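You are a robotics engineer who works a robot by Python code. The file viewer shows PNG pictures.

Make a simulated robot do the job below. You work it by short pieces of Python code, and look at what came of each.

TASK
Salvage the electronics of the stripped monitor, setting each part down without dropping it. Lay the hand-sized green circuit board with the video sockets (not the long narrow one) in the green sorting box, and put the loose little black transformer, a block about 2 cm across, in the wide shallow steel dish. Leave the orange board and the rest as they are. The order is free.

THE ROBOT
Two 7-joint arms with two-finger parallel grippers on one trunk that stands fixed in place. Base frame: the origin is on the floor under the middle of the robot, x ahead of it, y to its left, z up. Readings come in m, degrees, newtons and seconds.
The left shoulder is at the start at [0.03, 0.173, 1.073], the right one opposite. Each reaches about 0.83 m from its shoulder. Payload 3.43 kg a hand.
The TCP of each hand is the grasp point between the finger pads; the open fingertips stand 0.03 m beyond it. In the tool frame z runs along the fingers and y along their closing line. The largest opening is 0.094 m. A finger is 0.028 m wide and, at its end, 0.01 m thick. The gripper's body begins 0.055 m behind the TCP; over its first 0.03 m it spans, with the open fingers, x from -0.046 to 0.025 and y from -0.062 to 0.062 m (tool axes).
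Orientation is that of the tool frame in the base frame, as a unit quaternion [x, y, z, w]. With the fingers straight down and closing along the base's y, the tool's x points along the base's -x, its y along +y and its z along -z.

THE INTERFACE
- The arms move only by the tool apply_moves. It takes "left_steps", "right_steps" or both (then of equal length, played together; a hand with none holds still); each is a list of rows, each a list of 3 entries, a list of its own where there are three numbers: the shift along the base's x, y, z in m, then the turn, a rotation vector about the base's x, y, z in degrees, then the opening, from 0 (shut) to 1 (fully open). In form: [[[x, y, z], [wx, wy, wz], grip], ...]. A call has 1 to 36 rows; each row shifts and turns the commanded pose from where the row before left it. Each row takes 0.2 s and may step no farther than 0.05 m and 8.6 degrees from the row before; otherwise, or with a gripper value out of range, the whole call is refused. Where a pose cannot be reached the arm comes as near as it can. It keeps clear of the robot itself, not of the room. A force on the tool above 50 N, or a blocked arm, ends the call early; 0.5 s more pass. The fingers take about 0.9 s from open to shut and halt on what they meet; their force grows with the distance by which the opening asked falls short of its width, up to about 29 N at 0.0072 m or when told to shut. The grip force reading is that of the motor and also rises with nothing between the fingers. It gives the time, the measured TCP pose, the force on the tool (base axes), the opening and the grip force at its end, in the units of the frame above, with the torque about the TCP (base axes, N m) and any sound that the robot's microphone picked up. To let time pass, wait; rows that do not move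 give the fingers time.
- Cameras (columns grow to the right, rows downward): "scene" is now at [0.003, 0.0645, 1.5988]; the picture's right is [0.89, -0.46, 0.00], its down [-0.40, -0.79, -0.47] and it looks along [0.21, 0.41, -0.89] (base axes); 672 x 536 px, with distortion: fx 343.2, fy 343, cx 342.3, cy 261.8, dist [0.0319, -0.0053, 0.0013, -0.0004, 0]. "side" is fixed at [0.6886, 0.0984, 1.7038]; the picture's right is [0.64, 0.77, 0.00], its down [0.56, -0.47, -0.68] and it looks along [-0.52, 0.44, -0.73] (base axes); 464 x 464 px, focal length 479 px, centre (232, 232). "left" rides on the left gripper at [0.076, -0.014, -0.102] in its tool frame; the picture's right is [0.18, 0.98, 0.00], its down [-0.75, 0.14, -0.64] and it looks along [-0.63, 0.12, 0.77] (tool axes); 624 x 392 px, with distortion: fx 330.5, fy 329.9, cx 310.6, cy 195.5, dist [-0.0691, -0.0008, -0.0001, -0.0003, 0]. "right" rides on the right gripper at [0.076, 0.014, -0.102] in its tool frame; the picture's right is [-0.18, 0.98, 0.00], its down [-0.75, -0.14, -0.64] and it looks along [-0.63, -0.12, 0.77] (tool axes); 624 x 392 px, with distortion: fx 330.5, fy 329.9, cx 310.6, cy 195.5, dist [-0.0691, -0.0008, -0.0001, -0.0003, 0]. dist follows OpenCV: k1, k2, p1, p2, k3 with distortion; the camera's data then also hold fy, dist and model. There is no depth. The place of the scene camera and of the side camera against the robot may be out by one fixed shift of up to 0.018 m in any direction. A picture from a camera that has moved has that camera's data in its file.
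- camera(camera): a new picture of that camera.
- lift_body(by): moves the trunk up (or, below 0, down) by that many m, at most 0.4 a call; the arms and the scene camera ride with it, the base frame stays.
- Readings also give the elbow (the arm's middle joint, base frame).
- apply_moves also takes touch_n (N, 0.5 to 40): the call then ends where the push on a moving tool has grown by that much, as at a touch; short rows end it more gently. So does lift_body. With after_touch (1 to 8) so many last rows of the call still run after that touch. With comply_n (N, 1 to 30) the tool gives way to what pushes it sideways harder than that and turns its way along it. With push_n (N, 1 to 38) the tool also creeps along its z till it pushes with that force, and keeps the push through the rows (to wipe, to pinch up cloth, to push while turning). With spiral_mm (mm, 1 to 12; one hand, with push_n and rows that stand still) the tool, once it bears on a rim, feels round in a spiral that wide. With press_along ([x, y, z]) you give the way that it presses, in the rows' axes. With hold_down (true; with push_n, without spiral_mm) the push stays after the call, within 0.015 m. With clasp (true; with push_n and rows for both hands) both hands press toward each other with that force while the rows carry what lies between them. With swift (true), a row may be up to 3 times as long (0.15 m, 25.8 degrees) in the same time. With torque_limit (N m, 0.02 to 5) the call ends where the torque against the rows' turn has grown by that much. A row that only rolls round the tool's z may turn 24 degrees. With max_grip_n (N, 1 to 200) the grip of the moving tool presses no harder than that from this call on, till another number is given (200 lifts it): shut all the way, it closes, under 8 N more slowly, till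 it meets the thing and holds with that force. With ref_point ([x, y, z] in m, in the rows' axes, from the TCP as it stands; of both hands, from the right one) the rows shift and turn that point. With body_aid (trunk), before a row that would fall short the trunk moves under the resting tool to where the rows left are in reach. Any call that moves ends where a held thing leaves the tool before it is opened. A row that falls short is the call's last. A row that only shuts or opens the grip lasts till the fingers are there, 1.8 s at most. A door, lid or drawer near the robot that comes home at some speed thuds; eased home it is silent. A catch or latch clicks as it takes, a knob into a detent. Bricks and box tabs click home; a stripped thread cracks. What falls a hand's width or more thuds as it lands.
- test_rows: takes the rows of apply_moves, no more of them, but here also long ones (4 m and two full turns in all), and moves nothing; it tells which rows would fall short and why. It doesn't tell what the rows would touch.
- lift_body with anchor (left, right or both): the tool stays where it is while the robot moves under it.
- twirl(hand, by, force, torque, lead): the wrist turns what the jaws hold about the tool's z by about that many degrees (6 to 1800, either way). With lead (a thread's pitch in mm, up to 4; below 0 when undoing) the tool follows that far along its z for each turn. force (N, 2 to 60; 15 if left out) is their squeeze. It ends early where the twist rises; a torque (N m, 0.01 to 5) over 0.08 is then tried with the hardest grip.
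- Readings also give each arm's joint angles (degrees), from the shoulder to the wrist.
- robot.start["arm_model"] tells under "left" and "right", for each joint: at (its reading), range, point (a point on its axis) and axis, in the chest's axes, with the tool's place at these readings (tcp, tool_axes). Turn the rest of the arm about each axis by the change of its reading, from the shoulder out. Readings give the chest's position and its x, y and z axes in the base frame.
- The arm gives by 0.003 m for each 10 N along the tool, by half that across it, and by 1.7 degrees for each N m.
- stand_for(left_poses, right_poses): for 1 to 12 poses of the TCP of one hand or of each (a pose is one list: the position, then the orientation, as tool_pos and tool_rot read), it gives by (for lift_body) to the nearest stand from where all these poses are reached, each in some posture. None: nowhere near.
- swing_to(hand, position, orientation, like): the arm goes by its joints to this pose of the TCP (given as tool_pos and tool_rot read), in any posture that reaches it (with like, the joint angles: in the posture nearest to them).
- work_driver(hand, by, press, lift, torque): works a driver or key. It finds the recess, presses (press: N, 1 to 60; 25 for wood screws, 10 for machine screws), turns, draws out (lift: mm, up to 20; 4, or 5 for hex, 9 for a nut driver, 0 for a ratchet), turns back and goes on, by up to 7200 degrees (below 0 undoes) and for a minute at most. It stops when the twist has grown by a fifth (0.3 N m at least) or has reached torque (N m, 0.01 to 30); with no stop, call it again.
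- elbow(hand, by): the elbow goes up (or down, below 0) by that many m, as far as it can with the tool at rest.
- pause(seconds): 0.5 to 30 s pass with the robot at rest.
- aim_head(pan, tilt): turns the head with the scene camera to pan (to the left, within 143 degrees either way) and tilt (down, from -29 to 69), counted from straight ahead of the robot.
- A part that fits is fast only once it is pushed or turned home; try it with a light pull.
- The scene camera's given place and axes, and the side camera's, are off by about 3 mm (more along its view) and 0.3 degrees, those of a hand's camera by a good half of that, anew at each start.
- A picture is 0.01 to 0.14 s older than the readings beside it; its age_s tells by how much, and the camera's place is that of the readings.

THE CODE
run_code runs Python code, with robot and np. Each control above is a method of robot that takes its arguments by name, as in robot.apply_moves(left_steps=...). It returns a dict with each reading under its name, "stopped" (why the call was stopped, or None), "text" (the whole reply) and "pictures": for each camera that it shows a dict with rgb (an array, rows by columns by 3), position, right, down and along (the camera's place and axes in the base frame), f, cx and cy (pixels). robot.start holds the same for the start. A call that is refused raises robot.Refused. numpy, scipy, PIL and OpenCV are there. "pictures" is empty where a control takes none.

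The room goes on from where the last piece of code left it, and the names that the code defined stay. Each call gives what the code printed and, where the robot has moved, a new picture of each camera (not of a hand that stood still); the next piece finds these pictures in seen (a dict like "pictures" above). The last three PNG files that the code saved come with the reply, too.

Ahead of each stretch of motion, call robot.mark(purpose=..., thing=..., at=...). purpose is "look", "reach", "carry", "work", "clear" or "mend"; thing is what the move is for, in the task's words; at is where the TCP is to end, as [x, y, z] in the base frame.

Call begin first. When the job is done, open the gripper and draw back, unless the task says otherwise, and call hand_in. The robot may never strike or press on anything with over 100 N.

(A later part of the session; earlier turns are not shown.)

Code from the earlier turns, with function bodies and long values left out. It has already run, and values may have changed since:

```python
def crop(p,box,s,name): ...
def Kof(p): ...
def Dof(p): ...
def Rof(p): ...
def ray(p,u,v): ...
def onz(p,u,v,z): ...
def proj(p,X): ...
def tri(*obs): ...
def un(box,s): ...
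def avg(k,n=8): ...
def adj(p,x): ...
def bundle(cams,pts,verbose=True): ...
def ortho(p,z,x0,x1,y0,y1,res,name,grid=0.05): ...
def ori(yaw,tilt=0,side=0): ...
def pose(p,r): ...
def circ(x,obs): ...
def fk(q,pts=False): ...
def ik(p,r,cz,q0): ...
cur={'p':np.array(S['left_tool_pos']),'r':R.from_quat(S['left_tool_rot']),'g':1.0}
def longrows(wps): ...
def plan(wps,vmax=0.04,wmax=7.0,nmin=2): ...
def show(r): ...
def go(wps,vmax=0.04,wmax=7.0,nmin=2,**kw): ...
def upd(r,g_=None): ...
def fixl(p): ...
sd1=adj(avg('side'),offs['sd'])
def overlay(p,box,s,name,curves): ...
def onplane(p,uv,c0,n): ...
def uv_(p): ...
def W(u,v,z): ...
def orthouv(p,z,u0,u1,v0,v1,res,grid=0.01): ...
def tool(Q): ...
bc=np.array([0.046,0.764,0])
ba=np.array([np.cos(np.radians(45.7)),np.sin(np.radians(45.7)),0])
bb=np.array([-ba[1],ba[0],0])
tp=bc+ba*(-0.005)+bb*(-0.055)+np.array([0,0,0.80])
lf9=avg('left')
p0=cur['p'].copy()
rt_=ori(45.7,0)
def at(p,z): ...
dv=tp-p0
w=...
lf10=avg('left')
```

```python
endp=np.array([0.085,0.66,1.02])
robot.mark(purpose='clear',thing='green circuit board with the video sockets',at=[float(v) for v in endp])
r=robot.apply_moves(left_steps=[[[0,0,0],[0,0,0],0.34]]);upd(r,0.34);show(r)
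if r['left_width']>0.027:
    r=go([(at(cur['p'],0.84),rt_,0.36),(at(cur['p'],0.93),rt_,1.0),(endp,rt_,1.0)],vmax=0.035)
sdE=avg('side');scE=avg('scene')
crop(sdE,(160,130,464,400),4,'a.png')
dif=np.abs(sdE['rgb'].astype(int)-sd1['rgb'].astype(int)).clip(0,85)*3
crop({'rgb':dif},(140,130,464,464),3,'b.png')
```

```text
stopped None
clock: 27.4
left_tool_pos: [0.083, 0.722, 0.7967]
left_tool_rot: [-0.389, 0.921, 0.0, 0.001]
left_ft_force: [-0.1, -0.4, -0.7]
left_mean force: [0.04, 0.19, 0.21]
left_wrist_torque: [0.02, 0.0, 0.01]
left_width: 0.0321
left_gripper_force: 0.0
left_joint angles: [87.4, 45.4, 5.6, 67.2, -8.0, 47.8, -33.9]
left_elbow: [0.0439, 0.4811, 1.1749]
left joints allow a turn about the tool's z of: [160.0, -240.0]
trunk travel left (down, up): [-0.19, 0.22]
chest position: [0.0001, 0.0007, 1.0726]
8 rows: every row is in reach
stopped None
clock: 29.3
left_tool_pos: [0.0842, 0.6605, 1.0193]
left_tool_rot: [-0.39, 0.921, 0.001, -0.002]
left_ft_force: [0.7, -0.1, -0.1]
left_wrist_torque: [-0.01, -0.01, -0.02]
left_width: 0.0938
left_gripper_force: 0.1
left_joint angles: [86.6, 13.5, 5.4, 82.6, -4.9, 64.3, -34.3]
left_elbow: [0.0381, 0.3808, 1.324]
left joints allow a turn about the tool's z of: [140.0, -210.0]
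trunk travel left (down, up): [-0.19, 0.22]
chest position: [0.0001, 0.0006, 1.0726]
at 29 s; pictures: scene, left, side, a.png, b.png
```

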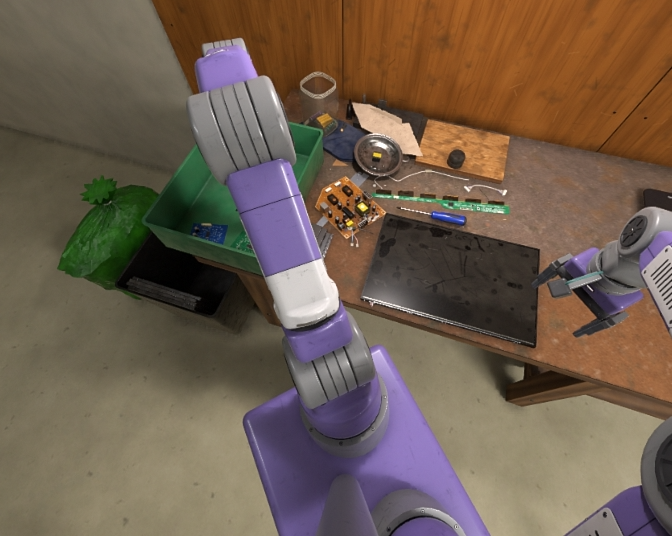

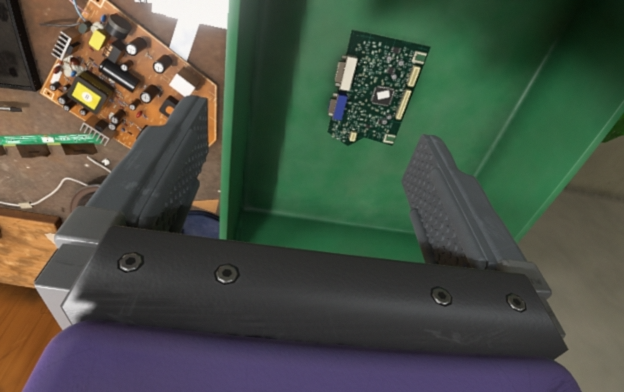

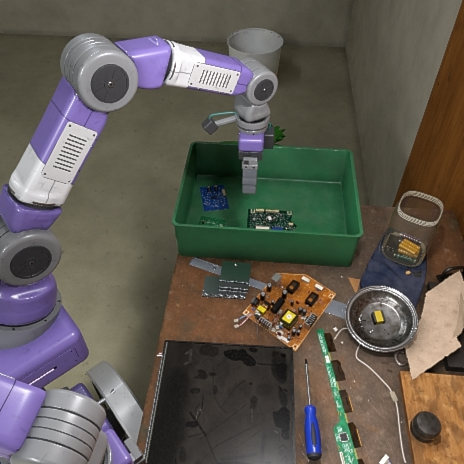

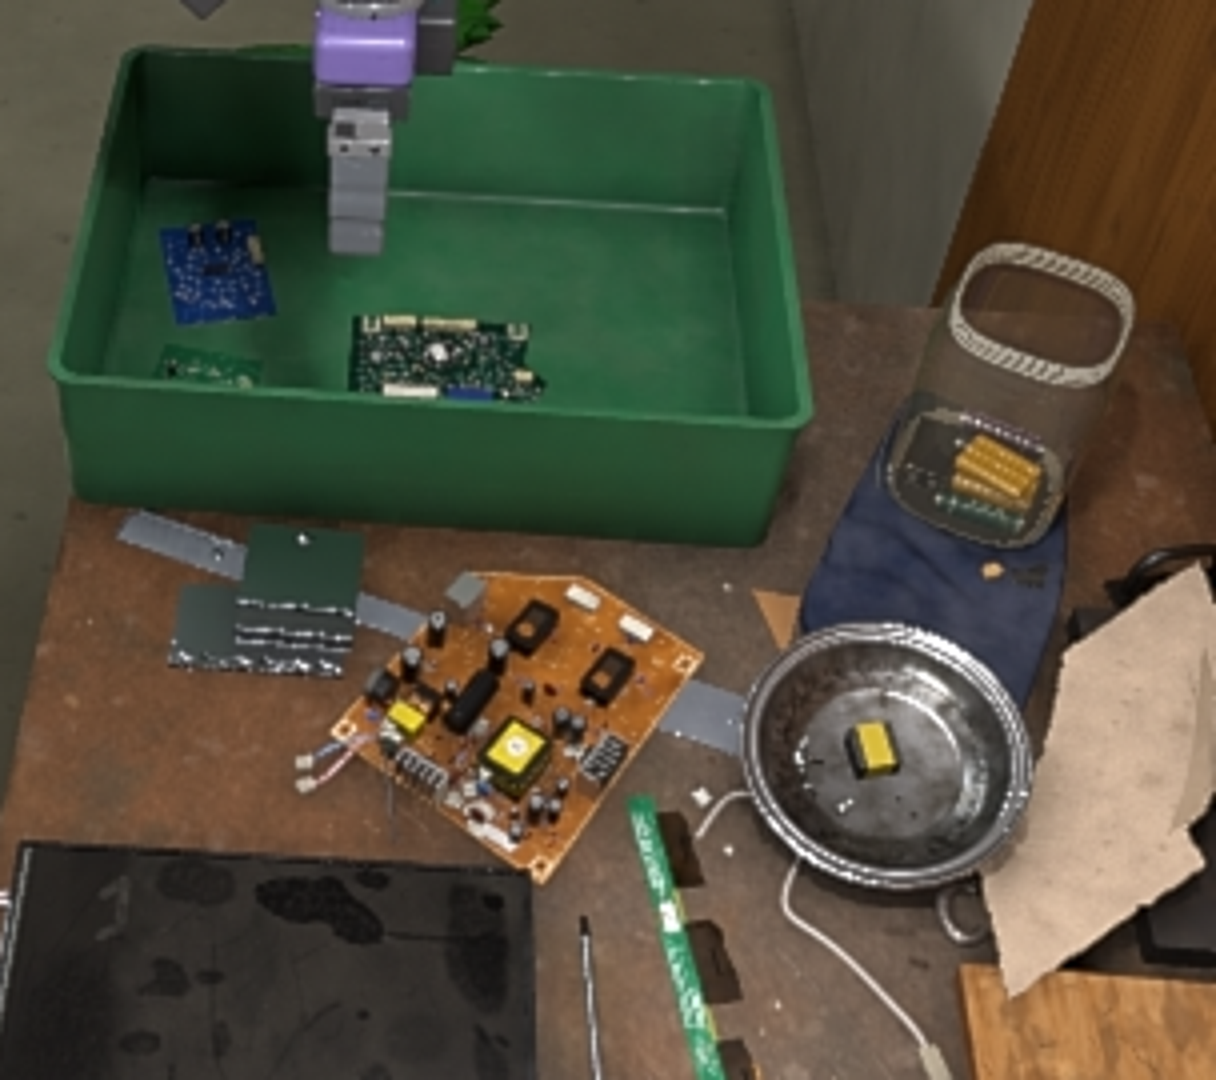

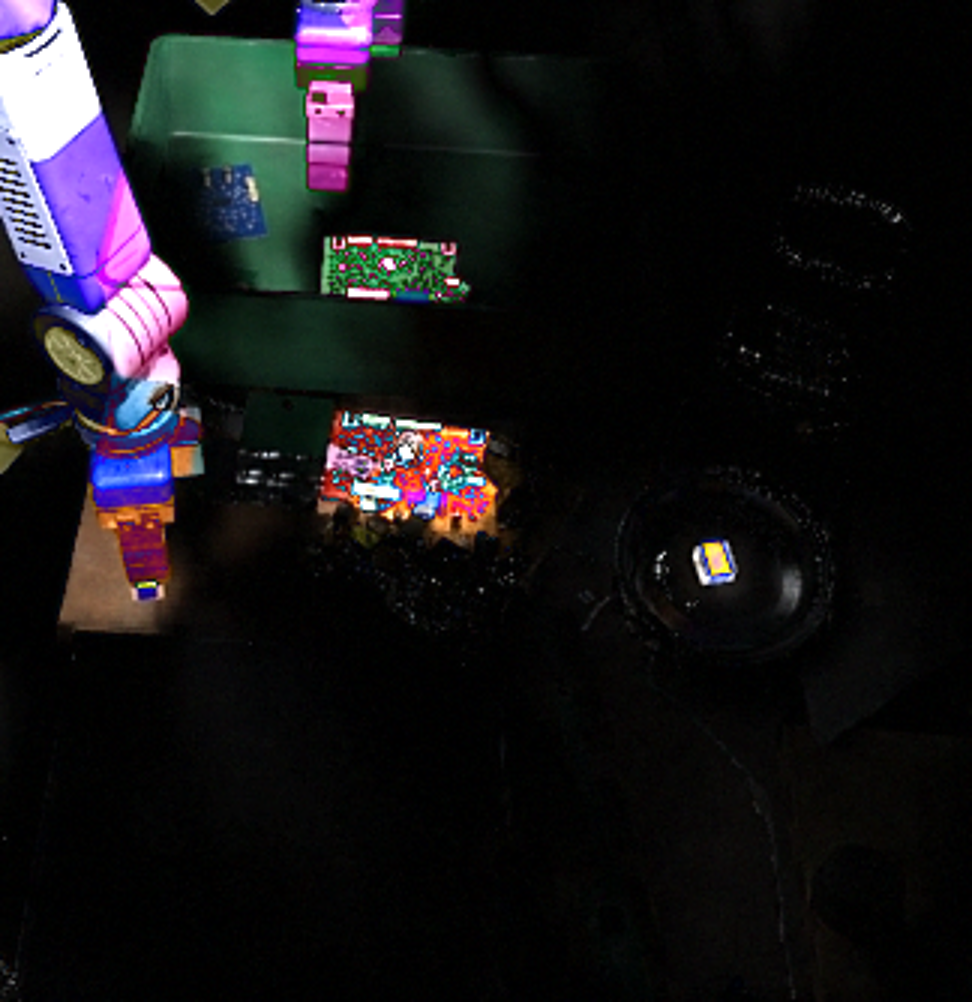

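Request:
hand_in()

```text
Handed in.
```

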